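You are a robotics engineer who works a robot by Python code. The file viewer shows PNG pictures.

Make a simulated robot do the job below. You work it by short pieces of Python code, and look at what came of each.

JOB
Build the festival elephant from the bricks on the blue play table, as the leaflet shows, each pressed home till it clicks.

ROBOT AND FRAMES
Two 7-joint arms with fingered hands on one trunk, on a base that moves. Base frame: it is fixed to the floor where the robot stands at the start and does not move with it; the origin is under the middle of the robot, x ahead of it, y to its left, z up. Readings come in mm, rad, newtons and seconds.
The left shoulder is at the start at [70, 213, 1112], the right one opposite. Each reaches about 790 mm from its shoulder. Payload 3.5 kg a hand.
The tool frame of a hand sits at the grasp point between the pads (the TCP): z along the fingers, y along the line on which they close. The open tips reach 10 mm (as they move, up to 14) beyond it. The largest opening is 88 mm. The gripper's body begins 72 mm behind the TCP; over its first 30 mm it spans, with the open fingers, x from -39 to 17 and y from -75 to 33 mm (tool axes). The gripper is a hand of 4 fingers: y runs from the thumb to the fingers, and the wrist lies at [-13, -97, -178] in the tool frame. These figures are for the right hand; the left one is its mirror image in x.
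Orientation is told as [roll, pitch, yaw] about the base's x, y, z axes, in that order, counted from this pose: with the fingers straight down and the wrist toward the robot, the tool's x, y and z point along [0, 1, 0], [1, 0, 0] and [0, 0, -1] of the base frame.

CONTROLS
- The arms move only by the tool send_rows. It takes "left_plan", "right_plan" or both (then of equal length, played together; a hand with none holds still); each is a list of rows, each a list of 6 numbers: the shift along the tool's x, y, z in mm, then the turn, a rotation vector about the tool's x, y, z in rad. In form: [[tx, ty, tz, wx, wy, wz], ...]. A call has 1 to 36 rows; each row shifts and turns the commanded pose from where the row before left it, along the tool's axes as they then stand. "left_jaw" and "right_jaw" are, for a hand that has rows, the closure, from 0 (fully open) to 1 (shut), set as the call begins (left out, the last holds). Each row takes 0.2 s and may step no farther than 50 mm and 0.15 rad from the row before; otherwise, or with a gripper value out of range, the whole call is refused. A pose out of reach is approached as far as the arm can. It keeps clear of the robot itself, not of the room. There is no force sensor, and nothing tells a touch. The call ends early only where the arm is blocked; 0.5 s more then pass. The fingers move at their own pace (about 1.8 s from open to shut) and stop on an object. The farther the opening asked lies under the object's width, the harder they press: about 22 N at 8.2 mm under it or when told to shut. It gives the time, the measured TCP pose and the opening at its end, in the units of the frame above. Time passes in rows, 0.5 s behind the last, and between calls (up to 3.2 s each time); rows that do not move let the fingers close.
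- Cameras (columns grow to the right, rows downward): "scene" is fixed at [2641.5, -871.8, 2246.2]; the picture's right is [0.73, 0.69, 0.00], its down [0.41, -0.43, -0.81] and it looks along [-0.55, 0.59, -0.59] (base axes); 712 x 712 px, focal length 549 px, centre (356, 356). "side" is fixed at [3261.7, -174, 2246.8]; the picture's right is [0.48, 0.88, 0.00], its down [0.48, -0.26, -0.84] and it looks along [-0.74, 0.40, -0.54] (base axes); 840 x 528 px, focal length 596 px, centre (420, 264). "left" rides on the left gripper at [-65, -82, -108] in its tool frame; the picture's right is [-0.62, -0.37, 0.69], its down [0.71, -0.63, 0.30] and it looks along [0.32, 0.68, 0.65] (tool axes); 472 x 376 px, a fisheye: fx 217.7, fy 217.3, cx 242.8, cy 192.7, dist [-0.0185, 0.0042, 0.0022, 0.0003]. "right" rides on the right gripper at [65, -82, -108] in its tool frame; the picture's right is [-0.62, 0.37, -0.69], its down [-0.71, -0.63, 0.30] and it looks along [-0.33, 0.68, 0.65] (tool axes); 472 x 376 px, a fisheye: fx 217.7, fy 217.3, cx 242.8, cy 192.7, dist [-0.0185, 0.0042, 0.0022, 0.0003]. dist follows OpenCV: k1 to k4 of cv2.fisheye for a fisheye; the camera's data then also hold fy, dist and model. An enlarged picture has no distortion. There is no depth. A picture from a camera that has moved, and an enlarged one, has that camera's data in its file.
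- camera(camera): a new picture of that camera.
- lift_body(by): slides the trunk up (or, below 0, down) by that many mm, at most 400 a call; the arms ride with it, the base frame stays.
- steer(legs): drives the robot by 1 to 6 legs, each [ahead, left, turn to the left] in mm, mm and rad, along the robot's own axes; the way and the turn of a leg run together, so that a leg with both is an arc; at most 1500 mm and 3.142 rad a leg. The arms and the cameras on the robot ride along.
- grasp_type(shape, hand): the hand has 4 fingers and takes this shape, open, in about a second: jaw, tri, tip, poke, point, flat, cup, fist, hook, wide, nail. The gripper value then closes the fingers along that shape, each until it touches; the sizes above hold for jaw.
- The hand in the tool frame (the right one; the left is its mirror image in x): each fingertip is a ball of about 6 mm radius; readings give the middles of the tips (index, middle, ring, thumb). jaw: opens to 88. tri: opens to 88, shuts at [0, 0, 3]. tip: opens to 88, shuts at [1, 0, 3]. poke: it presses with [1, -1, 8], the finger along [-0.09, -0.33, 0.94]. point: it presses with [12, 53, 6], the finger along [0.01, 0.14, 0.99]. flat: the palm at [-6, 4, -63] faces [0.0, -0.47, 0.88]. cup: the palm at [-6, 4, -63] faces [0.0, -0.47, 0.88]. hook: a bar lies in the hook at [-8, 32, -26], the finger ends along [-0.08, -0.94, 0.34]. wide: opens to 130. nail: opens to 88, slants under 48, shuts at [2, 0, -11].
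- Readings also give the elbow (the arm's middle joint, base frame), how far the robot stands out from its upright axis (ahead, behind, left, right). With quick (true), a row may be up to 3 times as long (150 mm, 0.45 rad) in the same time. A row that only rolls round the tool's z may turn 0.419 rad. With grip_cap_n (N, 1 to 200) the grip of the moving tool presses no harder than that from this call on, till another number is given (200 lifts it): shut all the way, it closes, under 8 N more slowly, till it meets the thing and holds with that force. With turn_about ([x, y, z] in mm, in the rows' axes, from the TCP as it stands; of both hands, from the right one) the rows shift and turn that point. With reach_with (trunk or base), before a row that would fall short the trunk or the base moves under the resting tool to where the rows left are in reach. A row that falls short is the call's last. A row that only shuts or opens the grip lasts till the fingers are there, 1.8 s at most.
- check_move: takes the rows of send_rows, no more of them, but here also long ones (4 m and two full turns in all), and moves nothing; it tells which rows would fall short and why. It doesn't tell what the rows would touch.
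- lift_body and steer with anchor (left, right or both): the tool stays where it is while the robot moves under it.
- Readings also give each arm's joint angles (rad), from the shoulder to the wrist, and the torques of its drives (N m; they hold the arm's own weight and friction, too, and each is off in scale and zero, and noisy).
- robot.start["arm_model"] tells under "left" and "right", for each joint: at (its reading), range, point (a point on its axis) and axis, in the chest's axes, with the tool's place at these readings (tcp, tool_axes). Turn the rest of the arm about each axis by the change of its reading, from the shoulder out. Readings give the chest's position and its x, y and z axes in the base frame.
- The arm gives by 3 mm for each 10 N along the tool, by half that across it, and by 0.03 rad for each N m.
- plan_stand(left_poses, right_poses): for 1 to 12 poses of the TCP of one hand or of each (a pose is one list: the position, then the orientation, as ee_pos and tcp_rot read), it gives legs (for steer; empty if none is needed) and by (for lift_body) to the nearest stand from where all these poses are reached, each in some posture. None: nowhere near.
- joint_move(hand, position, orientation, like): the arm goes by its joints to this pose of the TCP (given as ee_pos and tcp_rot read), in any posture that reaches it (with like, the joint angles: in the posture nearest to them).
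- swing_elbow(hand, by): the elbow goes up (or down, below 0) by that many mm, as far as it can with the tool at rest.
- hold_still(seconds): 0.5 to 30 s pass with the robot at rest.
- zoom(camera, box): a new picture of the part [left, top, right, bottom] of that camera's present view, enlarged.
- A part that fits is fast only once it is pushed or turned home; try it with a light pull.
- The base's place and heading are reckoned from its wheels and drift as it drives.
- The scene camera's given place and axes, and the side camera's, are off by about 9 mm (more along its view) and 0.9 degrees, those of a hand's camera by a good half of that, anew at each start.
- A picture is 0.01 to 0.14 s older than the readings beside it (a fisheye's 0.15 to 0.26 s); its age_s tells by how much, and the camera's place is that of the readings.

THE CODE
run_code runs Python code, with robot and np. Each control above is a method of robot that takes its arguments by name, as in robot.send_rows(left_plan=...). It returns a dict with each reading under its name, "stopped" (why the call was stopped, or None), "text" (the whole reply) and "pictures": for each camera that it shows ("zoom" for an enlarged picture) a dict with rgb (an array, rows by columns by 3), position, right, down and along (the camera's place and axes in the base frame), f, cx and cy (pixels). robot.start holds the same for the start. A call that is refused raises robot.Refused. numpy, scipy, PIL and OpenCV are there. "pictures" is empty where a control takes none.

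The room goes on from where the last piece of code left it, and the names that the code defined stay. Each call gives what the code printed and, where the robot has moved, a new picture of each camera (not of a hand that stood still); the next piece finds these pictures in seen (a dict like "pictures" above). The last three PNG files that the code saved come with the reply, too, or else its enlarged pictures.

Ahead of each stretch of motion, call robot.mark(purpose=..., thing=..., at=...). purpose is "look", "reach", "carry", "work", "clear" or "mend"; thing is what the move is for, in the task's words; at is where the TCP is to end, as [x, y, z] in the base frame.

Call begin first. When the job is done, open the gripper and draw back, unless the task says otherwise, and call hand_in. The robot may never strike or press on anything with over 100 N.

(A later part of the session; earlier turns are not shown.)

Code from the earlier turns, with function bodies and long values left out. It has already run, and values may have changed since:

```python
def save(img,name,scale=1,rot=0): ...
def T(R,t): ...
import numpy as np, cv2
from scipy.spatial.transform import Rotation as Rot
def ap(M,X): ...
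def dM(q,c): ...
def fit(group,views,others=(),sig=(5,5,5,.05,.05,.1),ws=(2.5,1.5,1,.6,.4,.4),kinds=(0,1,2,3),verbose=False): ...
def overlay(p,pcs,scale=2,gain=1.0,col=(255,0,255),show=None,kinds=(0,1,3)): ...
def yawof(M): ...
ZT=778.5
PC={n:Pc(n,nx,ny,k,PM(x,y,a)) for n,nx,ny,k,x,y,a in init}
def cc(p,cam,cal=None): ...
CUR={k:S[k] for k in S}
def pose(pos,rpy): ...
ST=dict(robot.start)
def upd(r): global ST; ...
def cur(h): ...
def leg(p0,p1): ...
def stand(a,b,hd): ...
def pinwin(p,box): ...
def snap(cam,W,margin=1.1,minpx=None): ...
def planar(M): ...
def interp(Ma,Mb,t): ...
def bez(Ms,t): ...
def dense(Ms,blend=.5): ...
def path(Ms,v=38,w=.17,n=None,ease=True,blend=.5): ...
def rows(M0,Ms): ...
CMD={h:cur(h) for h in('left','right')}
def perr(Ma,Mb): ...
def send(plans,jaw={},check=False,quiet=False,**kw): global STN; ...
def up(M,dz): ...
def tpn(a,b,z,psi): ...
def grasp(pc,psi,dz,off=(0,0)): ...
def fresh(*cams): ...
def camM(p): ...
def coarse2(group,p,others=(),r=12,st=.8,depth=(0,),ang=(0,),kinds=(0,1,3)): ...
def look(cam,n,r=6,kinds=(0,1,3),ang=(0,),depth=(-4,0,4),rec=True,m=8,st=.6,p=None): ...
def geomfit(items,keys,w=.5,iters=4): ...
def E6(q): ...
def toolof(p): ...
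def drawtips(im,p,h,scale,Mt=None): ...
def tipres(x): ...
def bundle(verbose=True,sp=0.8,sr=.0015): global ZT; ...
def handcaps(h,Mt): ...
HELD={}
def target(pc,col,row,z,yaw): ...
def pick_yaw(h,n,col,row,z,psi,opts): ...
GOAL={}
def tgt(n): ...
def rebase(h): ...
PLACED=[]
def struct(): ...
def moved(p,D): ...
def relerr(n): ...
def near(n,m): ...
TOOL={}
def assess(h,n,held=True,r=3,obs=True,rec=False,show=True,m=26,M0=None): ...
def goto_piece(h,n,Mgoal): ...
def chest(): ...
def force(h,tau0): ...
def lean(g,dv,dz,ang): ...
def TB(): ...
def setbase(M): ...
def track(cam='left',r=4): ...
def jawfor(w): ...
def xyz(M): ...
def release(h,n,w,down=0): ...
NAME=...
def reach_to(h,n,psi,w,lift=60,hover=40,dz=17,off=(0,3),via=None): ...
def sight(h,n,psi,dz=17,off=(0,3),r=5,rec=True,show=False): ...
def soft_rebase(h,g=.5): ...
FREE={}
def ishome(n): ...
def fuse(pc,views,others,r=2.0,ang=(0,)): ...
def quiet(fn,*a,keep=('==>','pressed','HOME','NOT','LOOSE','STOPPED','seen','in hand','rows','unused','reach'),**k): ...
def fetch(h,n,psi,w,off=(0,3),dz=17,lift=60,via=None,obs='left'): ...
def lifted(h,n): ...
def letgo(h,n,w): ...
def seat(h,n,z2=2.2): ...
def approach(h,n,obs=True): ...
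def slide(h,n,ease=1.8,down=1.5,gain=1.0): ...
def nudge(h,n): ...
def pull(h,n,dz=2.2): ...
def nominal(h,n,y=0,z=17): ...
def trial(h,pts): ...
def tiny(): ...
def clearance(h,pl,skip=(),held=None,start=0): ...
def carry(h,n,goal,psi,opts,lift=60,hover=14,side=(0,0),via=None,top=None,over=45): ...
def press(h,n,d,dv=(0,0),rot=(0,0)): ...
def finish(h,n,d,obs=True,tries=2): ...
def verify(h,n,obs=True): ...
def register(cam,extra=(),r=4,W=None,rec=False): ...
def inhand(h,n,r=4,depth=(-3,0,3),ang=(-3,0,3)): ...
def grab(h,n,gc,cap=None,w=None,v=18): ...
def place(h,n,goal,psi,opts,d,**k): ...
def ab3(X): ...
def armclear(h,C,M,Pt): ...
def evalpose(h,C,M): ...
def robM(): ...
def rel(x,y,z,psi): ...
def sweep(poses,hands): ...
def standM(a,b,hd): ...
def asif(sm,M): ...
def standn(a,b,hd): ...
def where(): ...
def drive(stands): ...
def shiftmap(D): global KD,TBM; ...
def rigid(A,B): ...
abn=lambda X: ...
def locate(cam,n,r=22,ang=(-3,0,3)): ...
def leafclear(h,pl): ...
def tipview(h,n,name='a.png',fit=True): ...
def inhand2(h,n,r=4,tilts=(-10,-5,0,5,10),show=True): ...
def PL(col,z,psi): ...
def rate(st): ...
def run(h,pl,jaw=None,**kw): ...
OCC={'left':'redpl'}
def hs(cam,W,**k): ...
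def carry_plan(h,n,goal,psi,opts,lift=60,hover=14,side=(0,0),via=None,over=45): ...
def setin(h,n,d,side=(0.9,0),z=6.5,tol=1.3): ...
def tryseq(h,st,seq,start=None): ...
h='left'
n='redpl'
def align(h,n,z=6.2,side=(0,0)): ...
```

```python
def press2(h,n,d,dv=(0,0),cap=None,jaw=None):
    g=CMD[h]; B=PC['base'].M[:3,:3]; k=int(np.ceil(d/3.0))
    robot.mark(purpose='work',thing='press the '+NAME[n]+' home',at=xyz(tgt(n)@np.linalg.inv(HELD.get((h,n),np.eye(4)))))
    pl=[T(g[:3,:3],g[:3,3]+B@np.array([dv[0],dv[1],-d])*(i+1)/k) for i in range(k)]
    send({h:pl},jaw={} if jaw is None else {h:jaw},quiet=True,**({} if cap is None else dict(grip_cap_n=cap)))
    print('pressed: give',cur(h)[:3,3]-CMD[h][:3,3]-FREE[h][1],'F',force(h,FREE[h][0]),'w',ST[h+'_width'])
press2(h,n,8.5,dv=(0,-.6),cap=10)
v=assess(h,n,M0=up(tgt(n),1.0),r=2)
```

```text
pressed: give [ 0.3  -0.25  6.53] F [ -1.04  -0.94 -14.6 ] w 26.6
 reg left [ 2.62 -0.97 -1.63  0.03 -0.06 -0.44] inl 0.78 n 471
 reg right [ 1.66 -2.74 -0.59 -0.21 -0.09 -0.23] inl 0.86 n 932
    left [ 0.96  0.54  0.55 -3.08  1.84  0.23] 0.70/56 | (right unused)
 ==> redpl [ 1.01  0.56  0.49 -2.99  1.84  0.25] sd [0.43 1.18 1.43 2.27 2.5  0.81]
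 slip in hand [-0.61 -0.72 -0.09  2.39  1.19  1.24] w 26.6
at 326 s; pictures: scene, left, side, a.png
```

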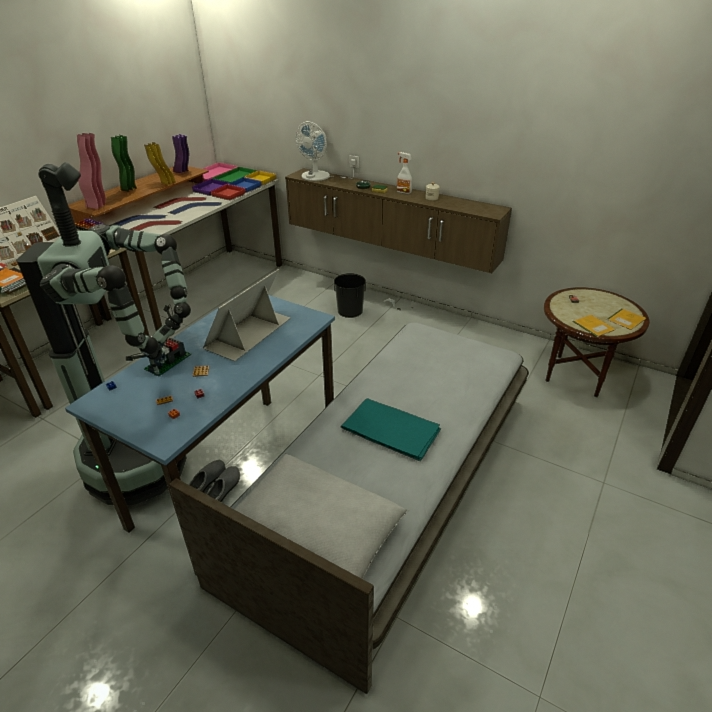

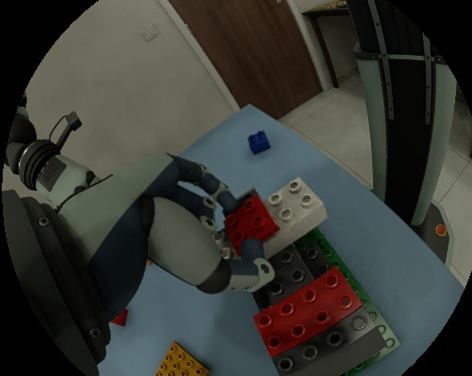

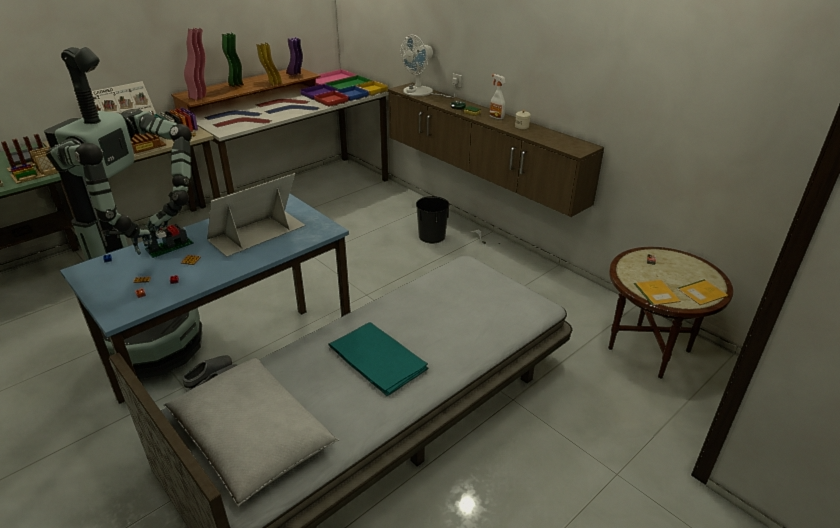

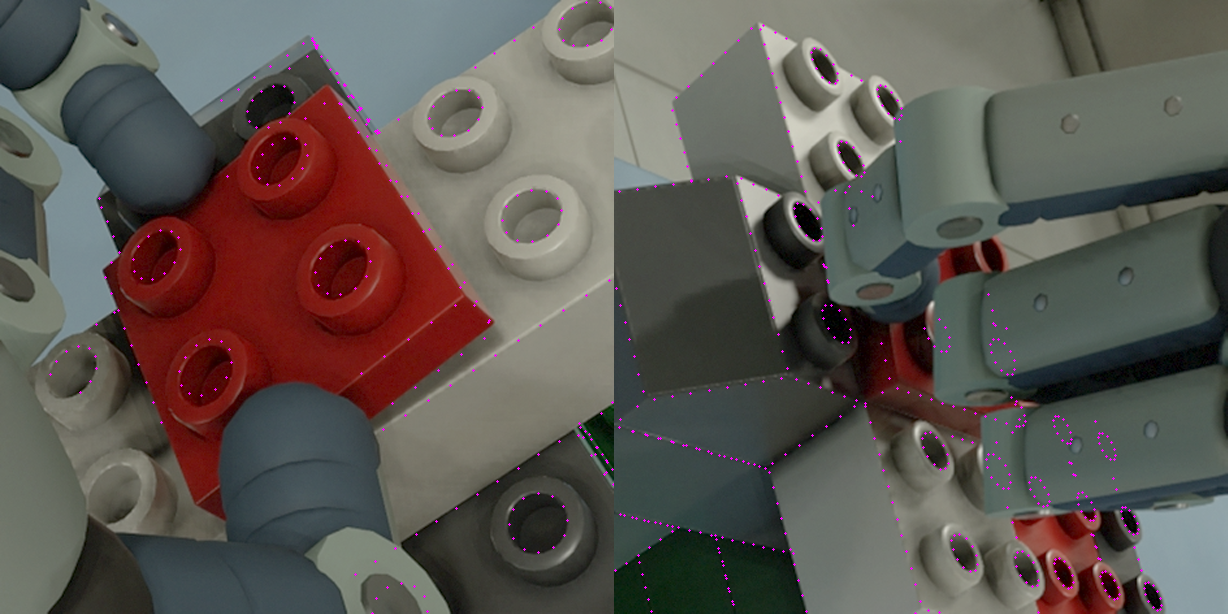

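```python
def refit(n,p,inits,r=1.5,kinds=(0,1),sig=(2,2,2,.1,.1,.05)):
    pc=PC[n]; res=[]; B=PC['base'].M[:3,:3]
    for z,ru,rv in inits:
        M=up(tgt(n),z); pc.M=dM(np.r_[0,0,0,B@np.radians([ru,rv,0])],M[:3,3])@M
        coarse2(pc,p,struct(),r=r,st=.3)
        f=fit(pc,[p],struct(),sig=sig,ws=(1.,.7,.5,.35,.3,.3),kinds=kinds); res.append((f['inl']*f['n'],f,pc.M.copy()))
    _,f,pc.M=max(res,key=lambda x:x[0]); print(' ==>',n,relerr(n),round(f['inl'],2),f['n']); return f
f=refit(n,v[0],[(2,-4,0),(2,-7,0),(2,-10,0),(1,-3,0),(2,-7,3)])
save(np.hstack([overlay(x,struct()+[PC[n]],1.3,1.7) for x in v]),'a.png')
print('tips in piece frame',ap(np.linalg.inv(np.linalg.inv(TOOL[h])@tgt(n)),np.array(ST[h+'_fingertips'])[[0,3]]).round(1).tolist(), 'piece yaw',GOAL[n])
```

```text
==> redpl [-0.19 -0.09  2.3  -6.98  0.04  0.08] 0.98 81
tips in piece frame [[-17.8, -3.4, 14.5], [22.2, -4.9, 12.5]] piece yaw (7.5, 2.5, 102.4, 180)
at 326 s; pictures: a.png
```

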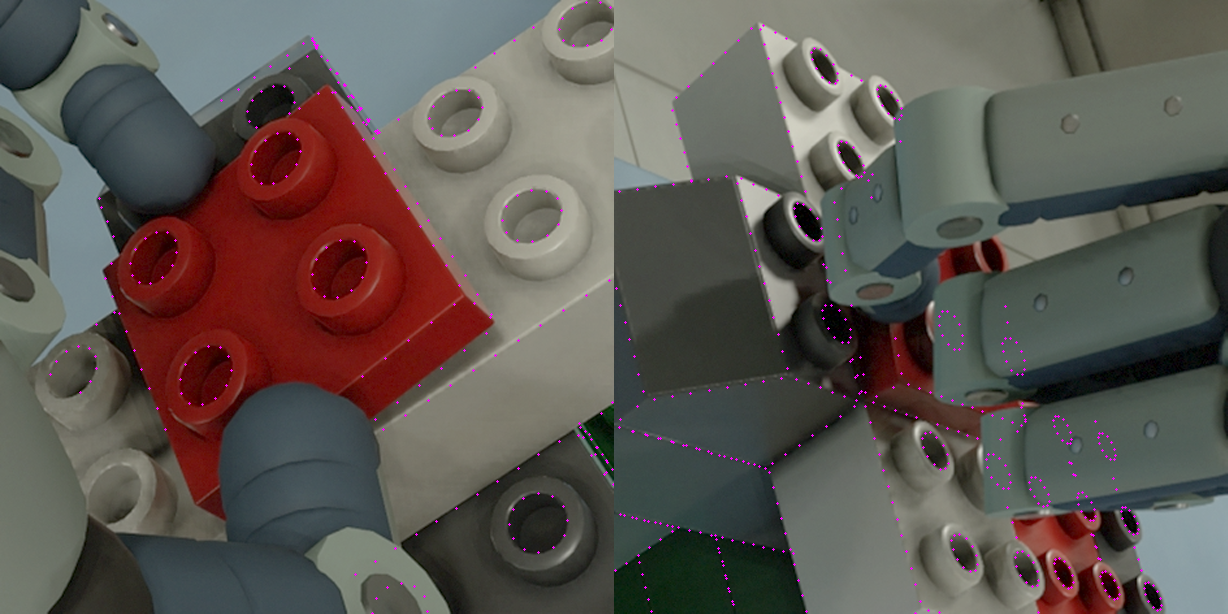

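```python
HELD[h,n]=np.linalg.inv(TOOL[h])@PC[n].M
press2(h,n,4.5,dv=(0,-1.0))
v=assess(h,n,M0=up(tgt(n),1.0),r=2,show=False)
f=refit(n,v[0],[(0,0,0),(1,-3,0),(2,-7,0)]); HELD[h,n]=np.linalg.inv(TOOL[h])@PC[n].M
save(np.hstack([overlay(x,struct()+[PC[n]],1.3,1.7) for x in v]),'a.png')
```

```text
pressed: give [ 0.98 -1.76  6.93] F [ -1.23  -0.49 -19.14] w 28.0
 reg left [ 3.24 -1.5  -2.09 -0.04 -0.04 -0.53] inl 0.78 n 466
 reg right [ 1.83 -2.66 -0.52 -0.19 -0.09 -0.25] inl 0.86 n 911
    left [ 0.06 -0.1   1.59 -5.14  0.57  0.08] 0.89/81 | (right unused)
 ==> redpl [ 0.08 -0.1   1.57 -5.13  0.56  0.08] sd [0.24 0.5  0.55 0.52 0.52 0.32]
 slip in hand [-0.77  0.52  2.79  0.71 -1.73  0.12] w 28.0
 ==> redpl [-0.32 -0.14  1.96 -5.33  0.82  0.04] 0.98 81
at 327 s; pictures: scene, left, side, a.png
```

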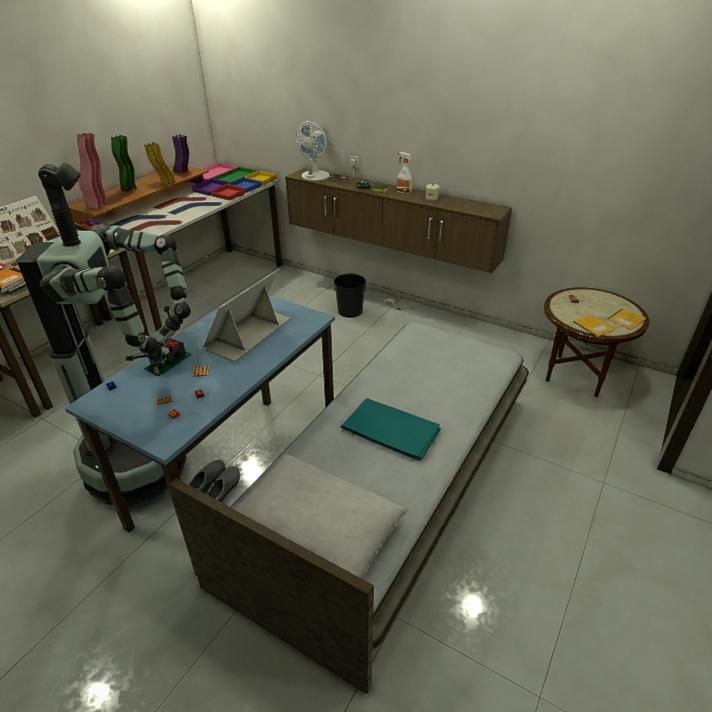

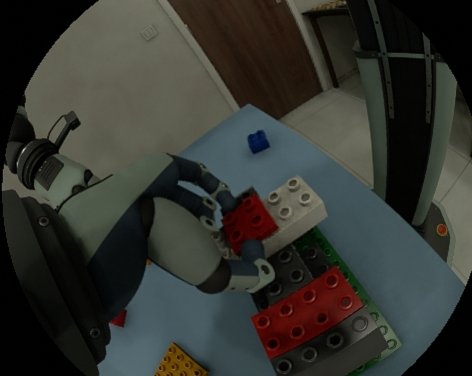

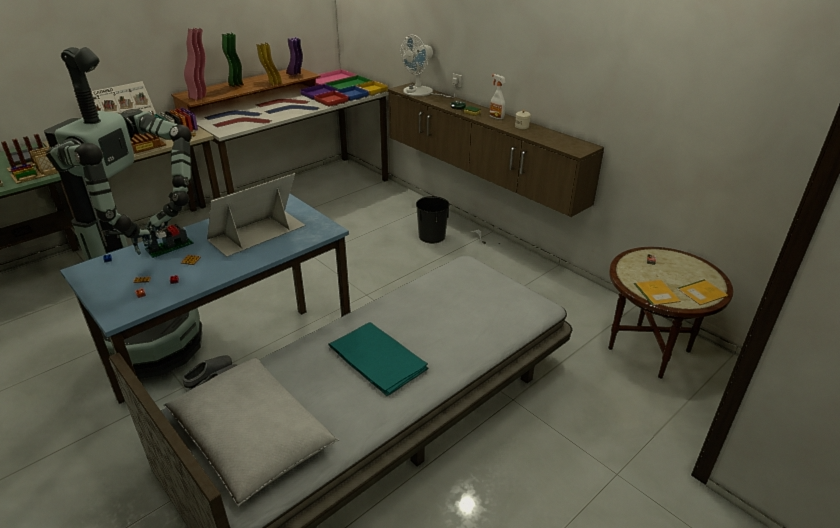

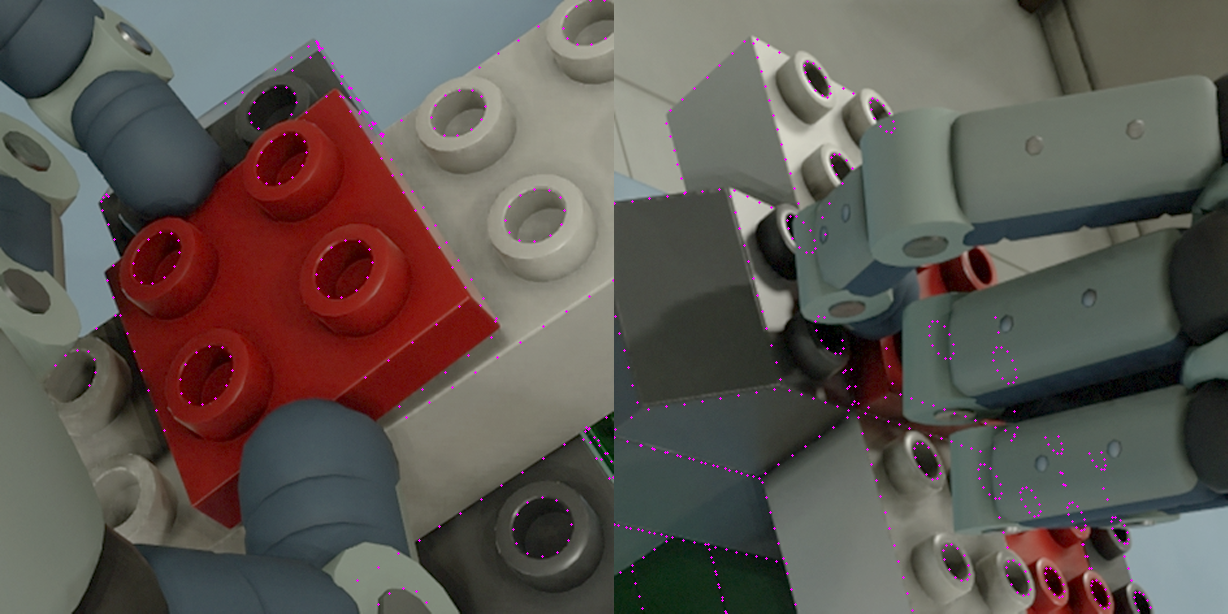

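```python
c=CMD[h]; B=PC['base'].M[:3,:3]
robot.mark(purpose='clear',thing=NAME[n],at=xyz(up(c,50)))
c1=T(c[:3,:3],c[:3,3]+B@[0,1.2,6.0]); send({h:[c1]},quiet=True)
ctr=ap(tgt(n),[0,0,6.4])
gp=pose(ctr+[0,0,8+30],[0,0,np.radians(yawof(PC['base'].M)+90-80)])   # upright, finger 30 mm over the plate
pl=[c1,up(c1,8)]+path([up(c1,8),up(c1,22),gp],ease=False,v=14)
print(len(pl),send({h:pl},check=True).split('\nleft fingertips')[0])
send({h:pl},jaw={h:jawfor(38)},grip_cap_n=200); HELD.pop((h,n),None); OCC.clear()
r=upd(robot.grasp_type(shape='poke',hand='left')); print(ST['left_fingertips'],ST['left_width'],ST['left_shape'])
v=assess(h,n,held=False,M0=PC[n].M.copy(),r=2,show=False)
f=refit(n,v[0],[(0,0,0),(1,-3,0),(2,-7,0)])
save(np.hstack([drawtips(overlay(x,struct()+[PC[n]],1.3,1.7),x,h,1.3,TOOL[h]) for x in v]),'a.png')
```

```text
6 every row is in reach
left 6 rows; err [-1.19  0.78 -0.15  0.18  0.01  0.29] w 39.1 q [ 1.85  0.07  0.83  1.91  0.17 -0.15 -1.7 ] chest z 1253.5
[[-2.5, 2.3, 3.1], [8.0, -2.7, -35.3], [20.8, -6.6, -42.7], [-11.5, 1.8, -32.6]] 0.0 poke
 reg left [ 3.3  -1.22  1.16 -0.07  0.02 -0.51] inl 0.85 n 680
 reg right [ 1.16 -1.95 -0.25 -0.06  0.02 -0.18] inl 0.86 n 1047
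    left [ 1.27  1.24 -0.31 -3.9  -0.08 -0.06] 0.74/84 | right [ 0.11 -0.01  1.81 -5.02  0.96 -0.24] 0.90/90
 ==> redpl [ 0.08 -0.06  1.74 -4.95  0.94 -0.27] sd [0.22 0.21 0.22 0.28 0.31 0.32]
 ==> redpl [-0.09 -0.28  2.   -4.96  0.49 -0.02] 0.85 87
at 331 s; pictures: scene, left, side, a.png
```

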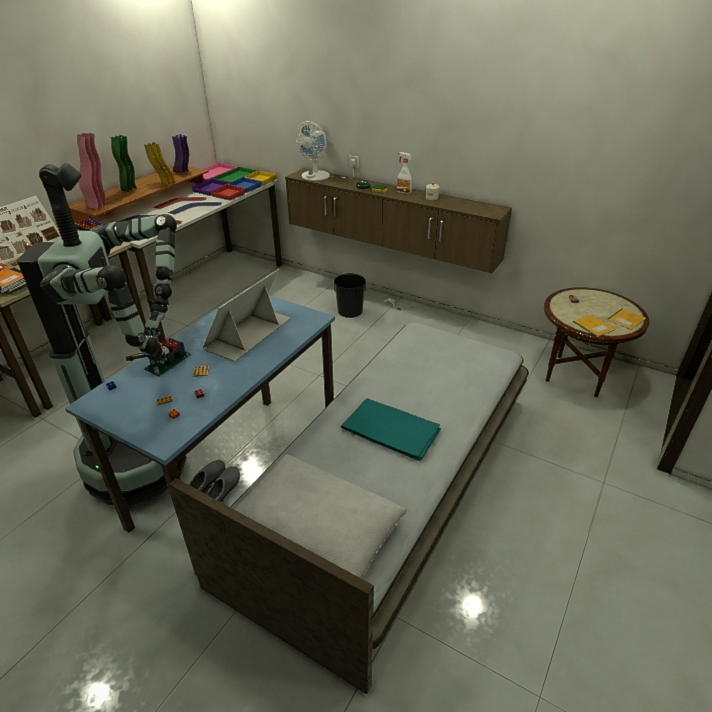

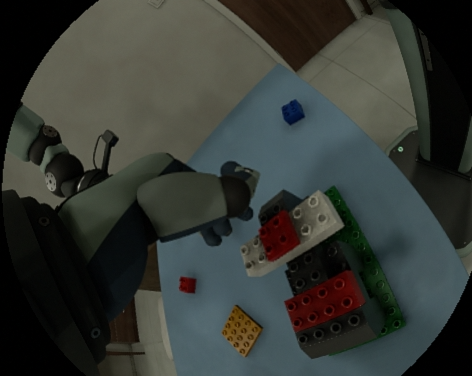

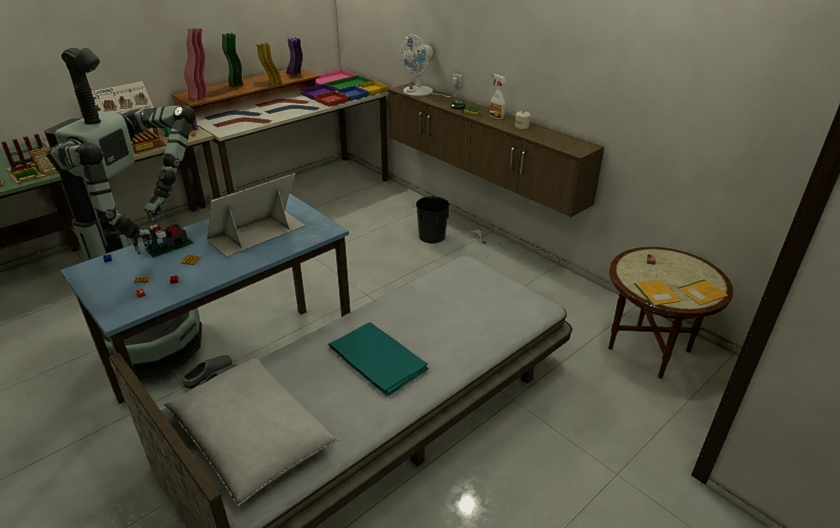

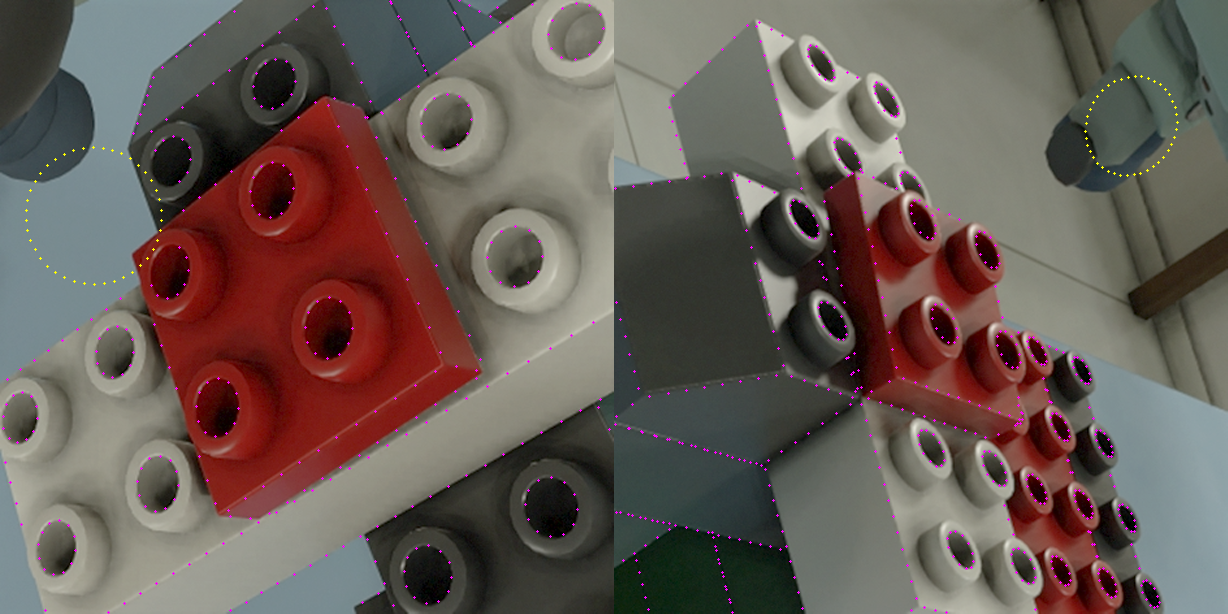

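```python
fresh('left','right')
tip=ap(cur(h),ST['left_fingertips'][0]); W=np.vstack([tip+25*np.eye(3),tip-25*np.eye(3)])
ims=[]; PZ={}
for cam in('left','right'):
    pz=snap(cam,W); PZ[cam]=pz; im=cv2.resize(np.clip(255*(pz['rgb']/255.)**(1/1.7),0,255).astype(np.uint8),None,fx=1.5,fy=1.5,interpolation=cv2.INTER_CUBIC)
    ims.append(drawtips(im,pz,h,1.5,toolof(cc(CUR[h],h))))
save(np.hstack(ims),'a.png'); print(r['text'][:700])
```

```text
t: 331.4
left_ee_pos: [656.1, -106.1, 926.6]
left_tcp_rot: [0.0, 0.003, -1.197]
left_width: 0.0
left_shape: poke
left_fingertips: [[-2.5, 2.3, 3.1], [8.0, -2.7, -35.3], [20.8, -6.6, -42.7], [-11.5, 1.8, -32.6]]
left_joint angles: [1.848, 0.07, 0.829, 1.902, 0.168, -0.155, -1.7]
left_joint torques: [10.71, 1.78, 7.96, -0.25, -0.64, -0.04, -0.08]
left_elbow: [485.5, 137.2, 1313.7]
right_ee_pos: [811.1, -191.6, 890.8]
right_tcp_rot: [0.003, 0.003, 2.469]
right_width: 48.9
right_shape: tri
right_fingertips: [[7.9, 30.5, 3.8], [-8.3, 30.9, 3.7], [-21.6, -5.8, -47.4], [0.8, -32.1, 2.1]]
right_joint angles: [2.005, 0.365, -0.288, 1.822, -0.709, -0.466, -1.963]
right_joint torques: [11.2, -2.55, 0.3
at 331 s; pictures: a.png
```

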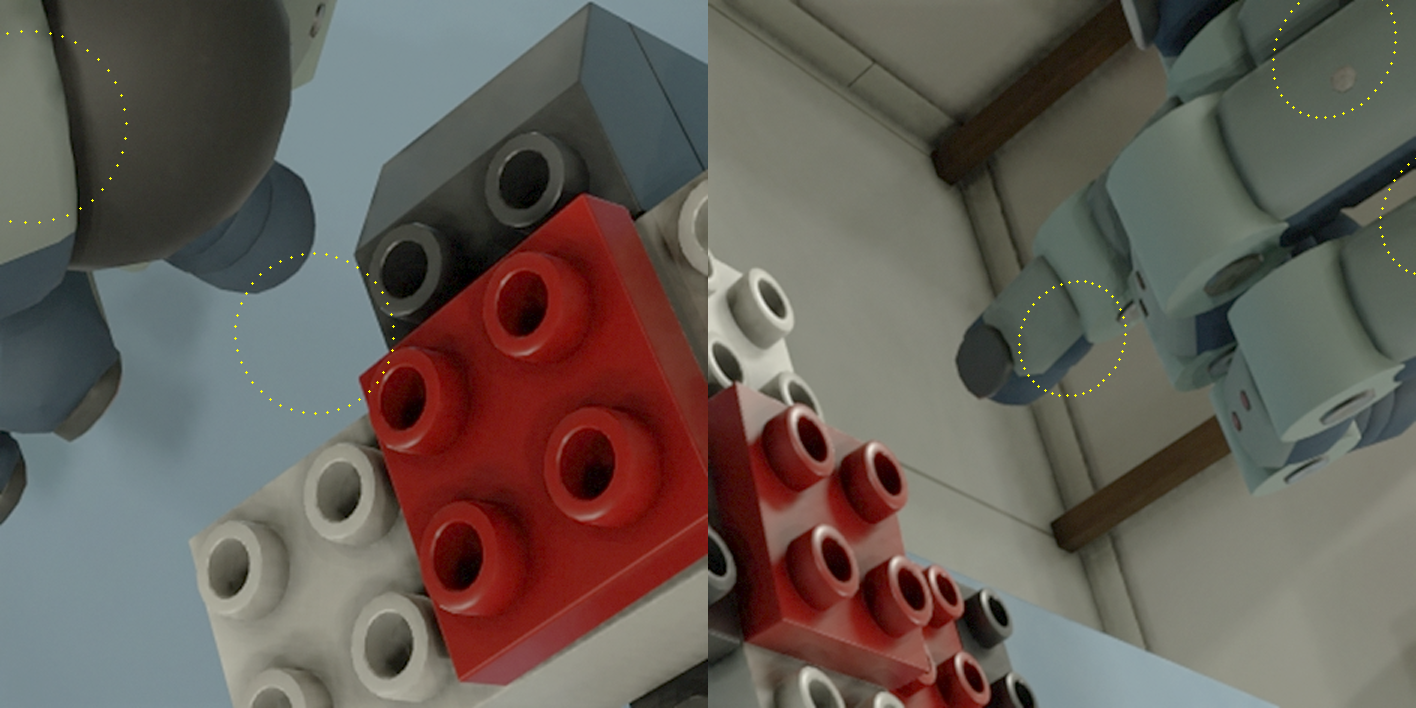

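```python
fresh('left','right')
ims=[]
for cam in('left','right'):
    pz=snap(cam,W); PZ[cam]=pz; im=cv2.resize(np.clip(255*(pz['rgb']/255.)**(1/1.7),0,255).astype(np.uint8),None,fx=1.5,fy=1.5,interpolation=cv2.INTER_CUBIC)
    ims.append(drawtips(im,pz,h,1.5,toolof(cc(CUR[h],h)))); print(CUR[cam].get('age_s'))
save(np.hstack(ims),'a.png')
```

```text
0.213
0.156
at 331 s; pictures: a.png
```

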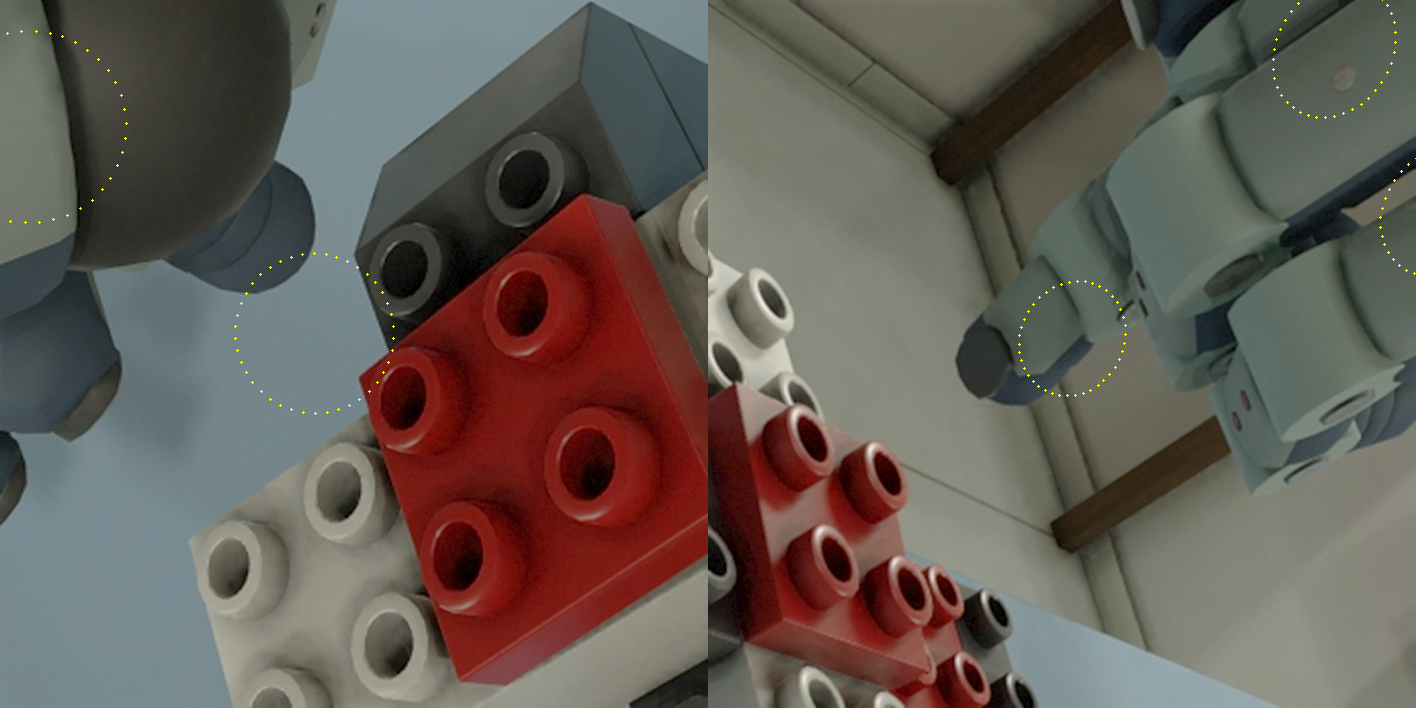

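```python
TIP={'left':np.array([-2,1.7,2.8])}
def tip_to(h,P,R=None):
    """commanded pose that brings the fingertip centre to world point P (structure frame as registered)"""
    M=TOOL[h].copy(); M[:3,3]+=P-ap(M,TIP[h]); return CMD[h]@np.linalg.inv(TOOL[h])@M
P=ap(tgt(n),[0,0,6.4+2+13])+B@[0,-1.0,0]
g=tip_to(h,P); print(perr(g,CMD[h]))
robot.mark(purpose='work',thing='press the '+NAME[n]+' home',at=xyz(up(g,-7)))
send({h:path([CMD[h],g],v=10)})
v=assess(h,n,held=False,M0=PC[n].M.copy(),r=2,show=False)
print('tip rel. target',np.linalg.inv(B)@(ap(TOOL[h],TIP[h])-ap(tgt(n),[0,0,6.4])),ST['left_fingertips'][0])
save(np.hstack([drawtips(overlay(x,struct()+[PC[n]],1.3,1.7),x,h,1.3,TOOL[h]) for x in v]),'a.png')
```

```text
[  3.99  -0.67 -21.18   0.     0.    -0.  ]
left 5 rows; err [-1.08  1.05 -1.57  0.27  0.1   0.18] w 0.0 q [ 1.79  0.04  0.8   1.85  0.15 -0.15 -1.73] chest z 1252.7
 reg left [ 3.73 -0.93  0.34 -0.05  0.01 -0.48] inl 0.82 n 610
 reg right [ 1.26 -2.06 -0.23 -0.07  0.01 -0.17] inl 0.85 n 1045
    left [-0.04 -0.24  1.97 -4.6   0.65 -0.1 ] 0.93/75 | right [ 0.13 -0.2   1.73 -5.26  0.99 -0.08] 0.96/76
 ==> redpl [ 0.06 -0.19  1.73 -5.02  0.85 -0.18] sd [0.2  0.18 0.2  0.27 0.31 0.26]
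tip rel. target [-0.25 -0.64 15.09] [-2.5, 0.1, 1.8]
at 333 s; pictures: scene, left, side, a.png
```

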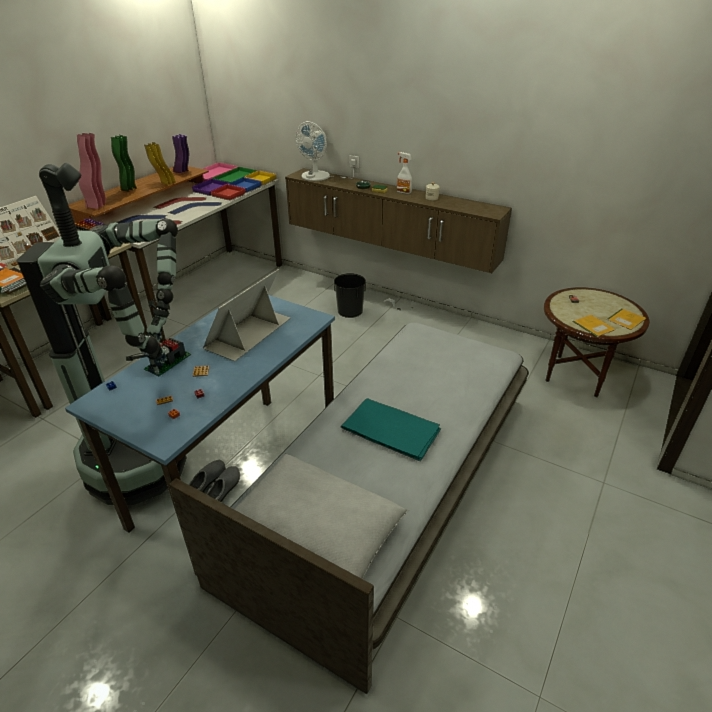

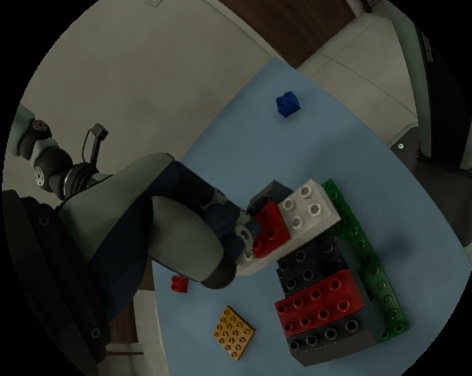

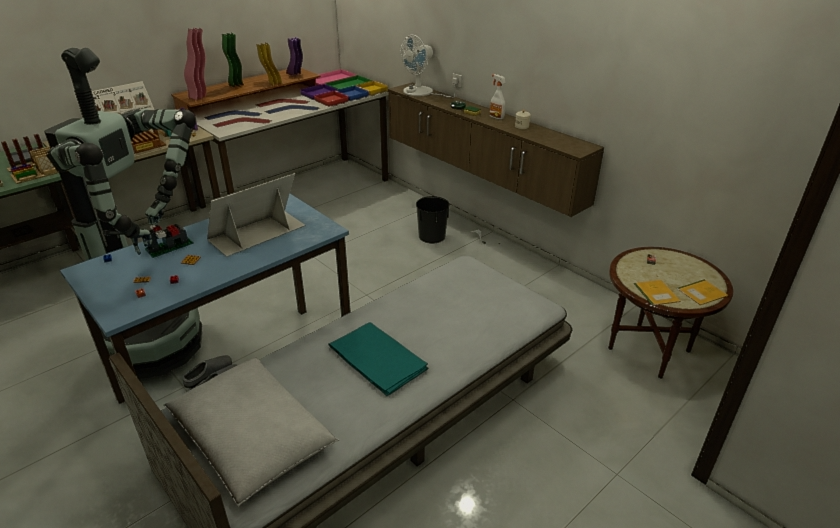

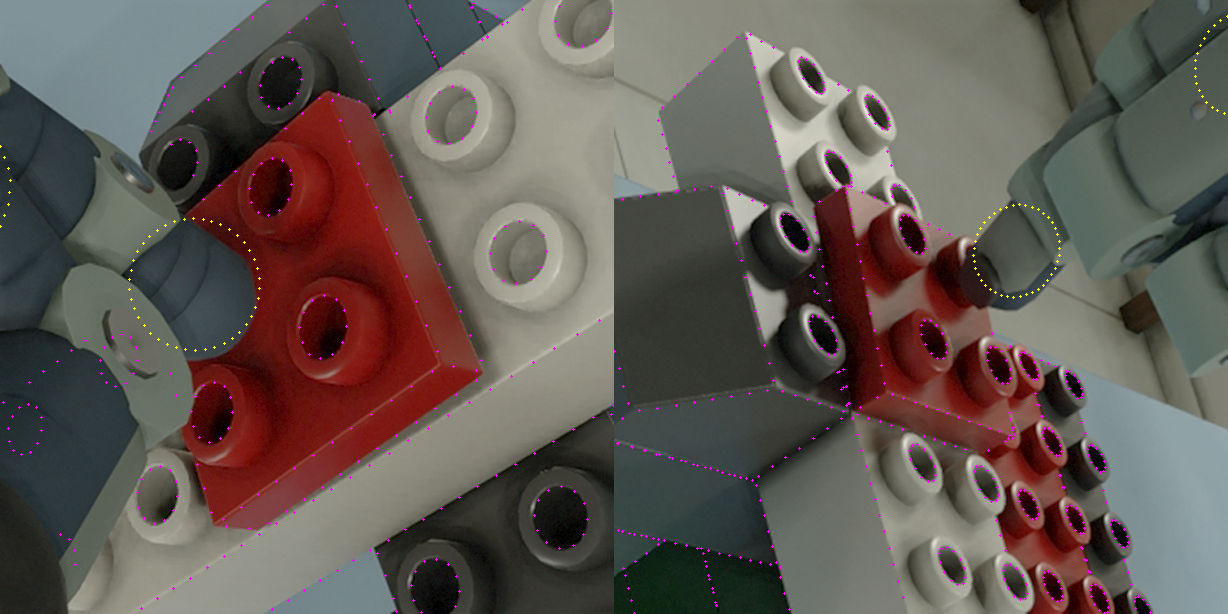

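```python
FREE[h]=(np.array(ST[h+'_joint torques']),cur(h)[:3,3]-CMD[h][:3,3],CMD[h]@np.linalg.inv(TOOL[h]))
g=CMD[h]; send({h:[up(g,-z) for z in(4,7.5,10.5,13,15.5)]},quiet=True)
print('give',cur(h)[:3,3]-CMD[h][:3,3]-FREE[h][1],'F',force(h,FREE[h][0]),ST['left_fingertips'][0])
v=assess(h,n,held=False,M0=up(tgt(n),.5),r=2,show=False)
print('tip rel. target',np.linalg.inv(B)@(ap(TOOL[h],TIP[h])-ap(tgt(n),[0,0,6.4])))
save(np.hstack([drawtips(overlay(x,struct()+[PC[n]],1.3,1.7),x,h,1.3,TOOL[h]) for x in v]),'a.png')
```

```text
give [ 1.5 -2.1  6.9] F [  0.68  -0.01 -14.65] [-3.3, -2.9, 1.3]
 reg left [ 2.53 -1.61  0.27 -0.07  0.11 -0.39] inl 0.8 n 581
 reg right [ 1.64 -1.99 -0.06 -0.05  0.02 -0.21] inl 0.86 n 1041
    left [-0.04 -0.06  0.53  1.31  0.38  0.45] 0.75/59 | right [ 0.19 -0.07  0.08  0.14  0.09  0.01] 0.89/72
 ==> redpl [ 0.21 -0.01  0.12  0.26  0.13 -0.08] sd [0.23 0.2  0.21 0.37 0.38 0.4 ]
tip rel. target [2.53 0.33 6.05]
at 334 s; pictures: scene, left, side, a.png
```

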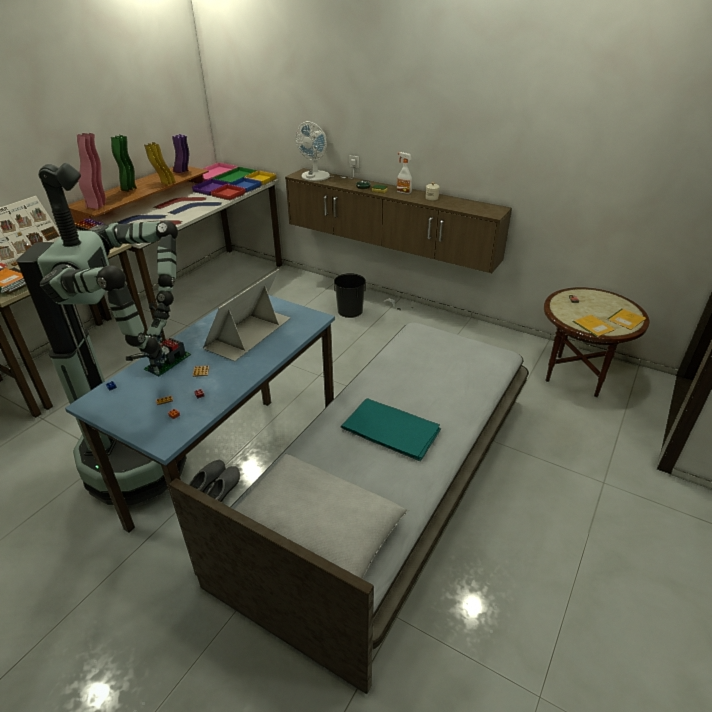

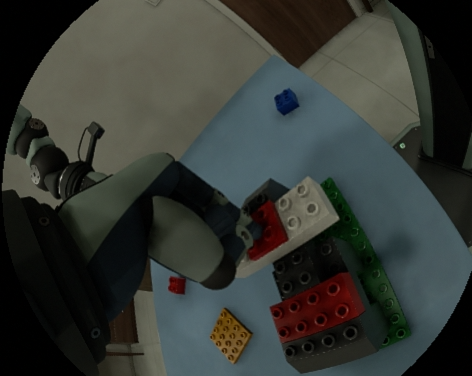

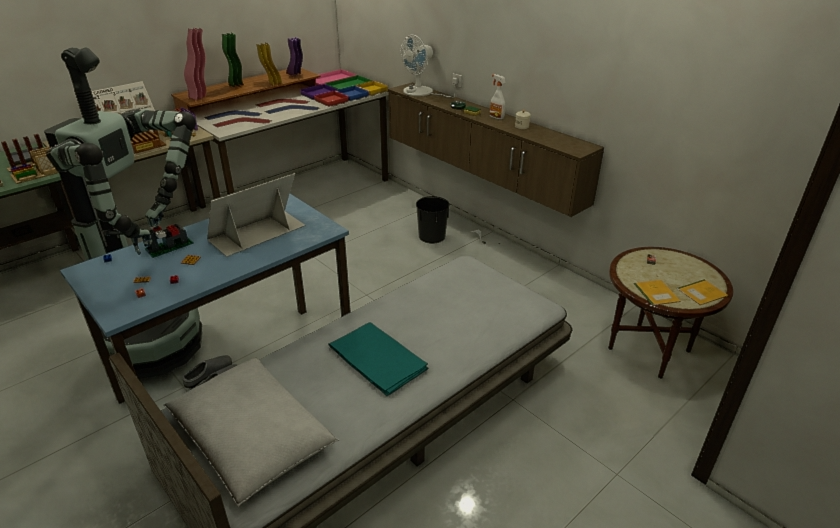

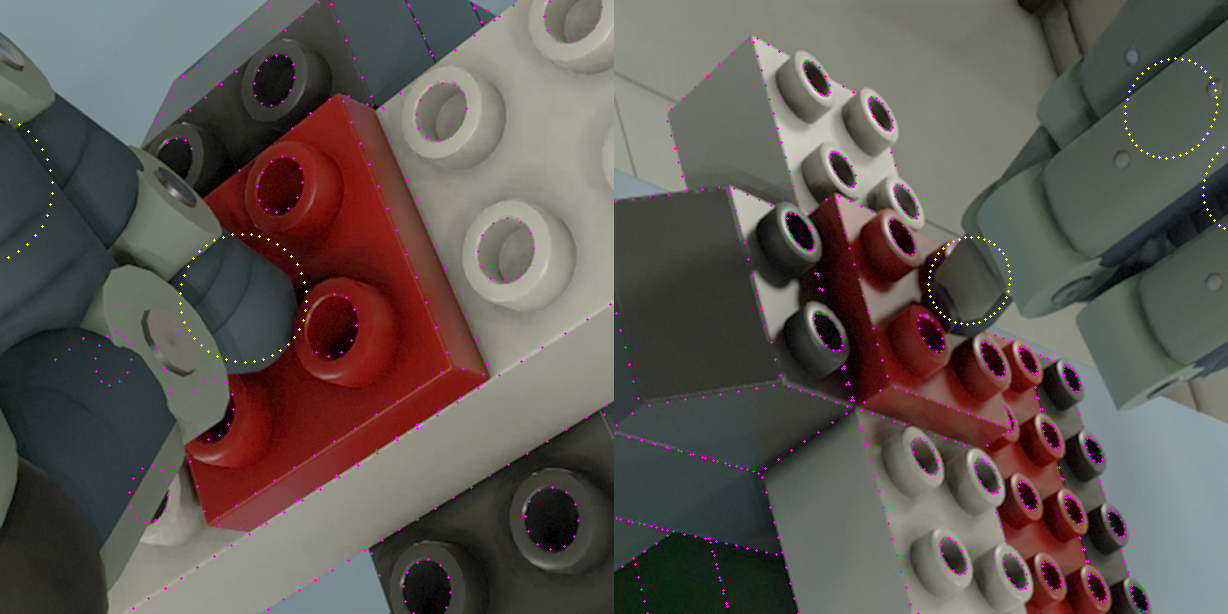

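```python
g=CMD[h]; send({h:[up(g,-3)]},quiet=True)
print('give',cur(h)[:3,3]-CMD[h][:3,3]-FREE[h][1],'F',force(h,FREE[h][0]),ST['left_fingertips'][0])
PLACED.append('redpl'); PC['redpl'].M=tgt('redpl')
robot.mark(purpose='clear',thing=NAME['redpl'],at=xyz(up(g,30)))
send({h:[up(g,6),up(g,22)]},quiet=True)
h='right'; n='y24'; fresh('right')
M=locate('right',n,r=7); PC[n].M=planar(M); PC[n].M[2,3]=ZT
gy=grasp(PC[n],144.5,0); hv=up(gy,26)
robot.mark(purpose='reach',thing=NAME[n],at=xyz(up(gy,-3)))
upd(robot.grasp_type(shape='nail',hand='right'))
cL=CMD['left']; plL=path([cL,up(cL,22),tpn(60,570,925,-55),tpn(30,630,900,-42)]); plR=path([CMD[h],up(hv,35),hv],n=len(plL),v=20)
print(clearance('left',plL)); t=send({'left':plL,h:plR+[up(hv,-30)]},check=True); print(t.split('\nleft fingertips')[0]); assert 'every row' in t
send({'left':plL,h:plR},jaw={h:jawfor(43)})
print(ST['right_fingertips'],ST['right_width'])
```

```text
give [ 2.3 -2.8 10.6] F [ -0.29   0.15 -20.3 ] [-3.3, -3.9, 0.9]
right y24 [-2.32 -0.7   0.28 -0.79  0.16 -0.06] 0.92 205
[(13, 'redpl'), (22, 'redpl'), (36, 'redpl'), (51, 's24'), (50, 's24'), (57, 's24'), (78, 's24'), (100, 's24'), (115, 's24')]
every row is in reach
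left 9 rows; err [-0.06  2.77  0.63  0.04  0.18 -0.16] w 0.0 q [ 1.97  0.83  0.42  2.17  0.08  0.04 -1.84] chest z 1252.2
right 9 rows; err [ 0.96  1.96 -1.65 -0.08  0.1  -0.38] w 42.6 q [ 1.6   0.49 -0.18  1.22 -0.79 -0.78 -2.05] chest z 1252.2
[[-0.9, 27.2, -10.0], [-7.8, -2.7, -39.1], [-20.7, -6.0, -46.1], [0.7, -28.6, -12.8]] 42.6
at 340 s; pictures: scene, right, left, side, 1403_zoom.png
```

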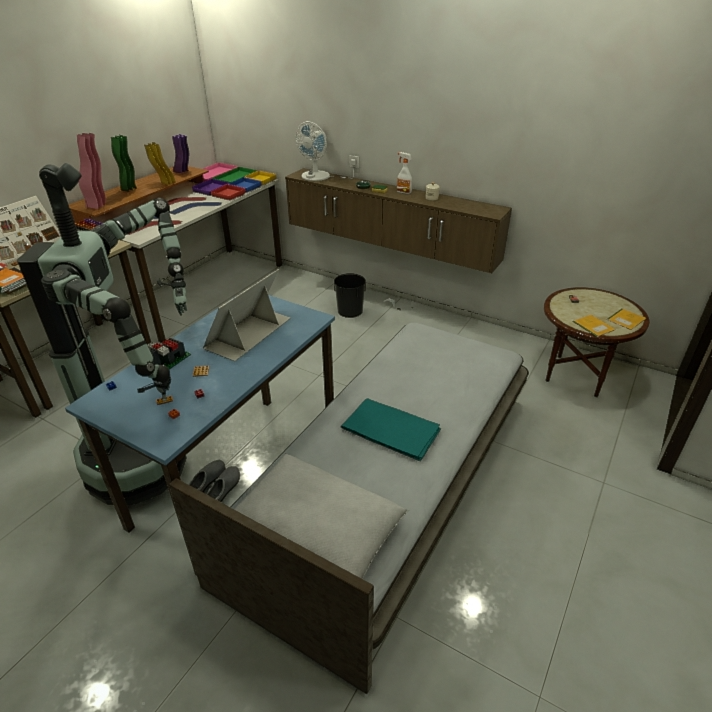

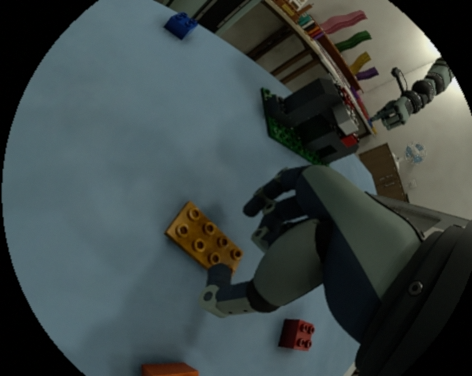

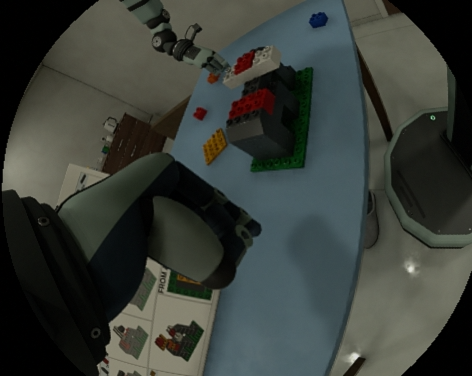

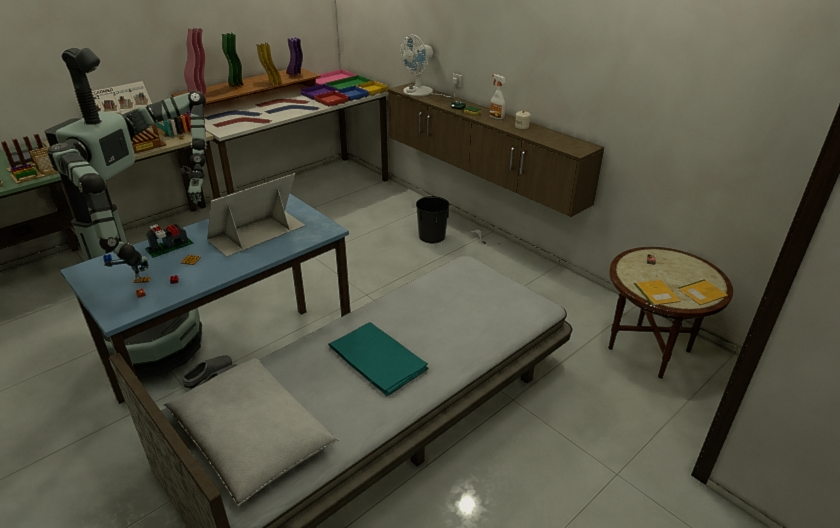

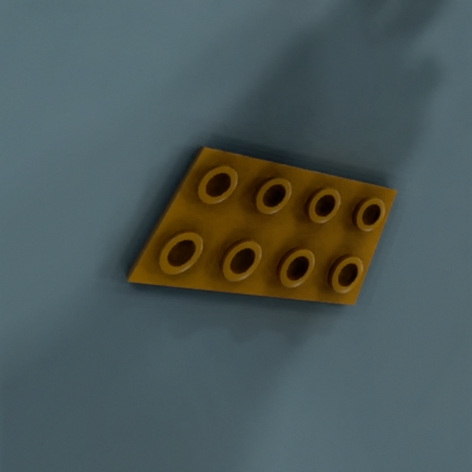

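```python
track('left')
gc=sight(h,n,144.5,dz=-4.6,off=(-1.2,0.6),rec=False); gc=gc@T(Rot.from_rotvec([np.radians(-1.3),0,0]).as_matrix(),[0,0,0]); print(perr(gc,CMD[h]))
FREE[h]=(np.array(ST[h+'_joint torques']),cur(h)[:3,3]-CMD[h][:3,3],None)
run(h,path([CMD[h],up(gc,14),gc],v=9))
print('give',cur(h)[:3,3]-CMD[h][:3,3]-FREE[h][1],'F',force(h,FREE[h][0]))
tipview(h,n)
```

```text
reg left [ 3.12 -2.19  0.66 -0.03  0.1  -0.36] inl 0.91 n 1333
seen y24 [ 876.31 -230.86  779.39    0.04    0.33 -114.25] inl 0.97 n 167
[  0.17   1.02 -29.9    0.64   1.06   0.13]
right 6 rows; err [-1.41 -0.27 -0.25 -0.29 -0.28 -0.22] w 42.6 q [ 1.47  0.52 -0.09  1.08 -0.79 -0.81 -2.04] chest z 1252.3
give [-2.37 -2.22  1.4 ] F [ 0.79 -0.81 -0.71]
in hand y24 [ 0.71  0.6   1.86  1.03  0.19 -0.31] inl 0.85 n 134
tips in piece frame [[-1.5, -27.7, 8.6], [-0.2, 28.2, 10.4]] w 42.6
at 342 s; pictures: scene, right, side, a.png
```

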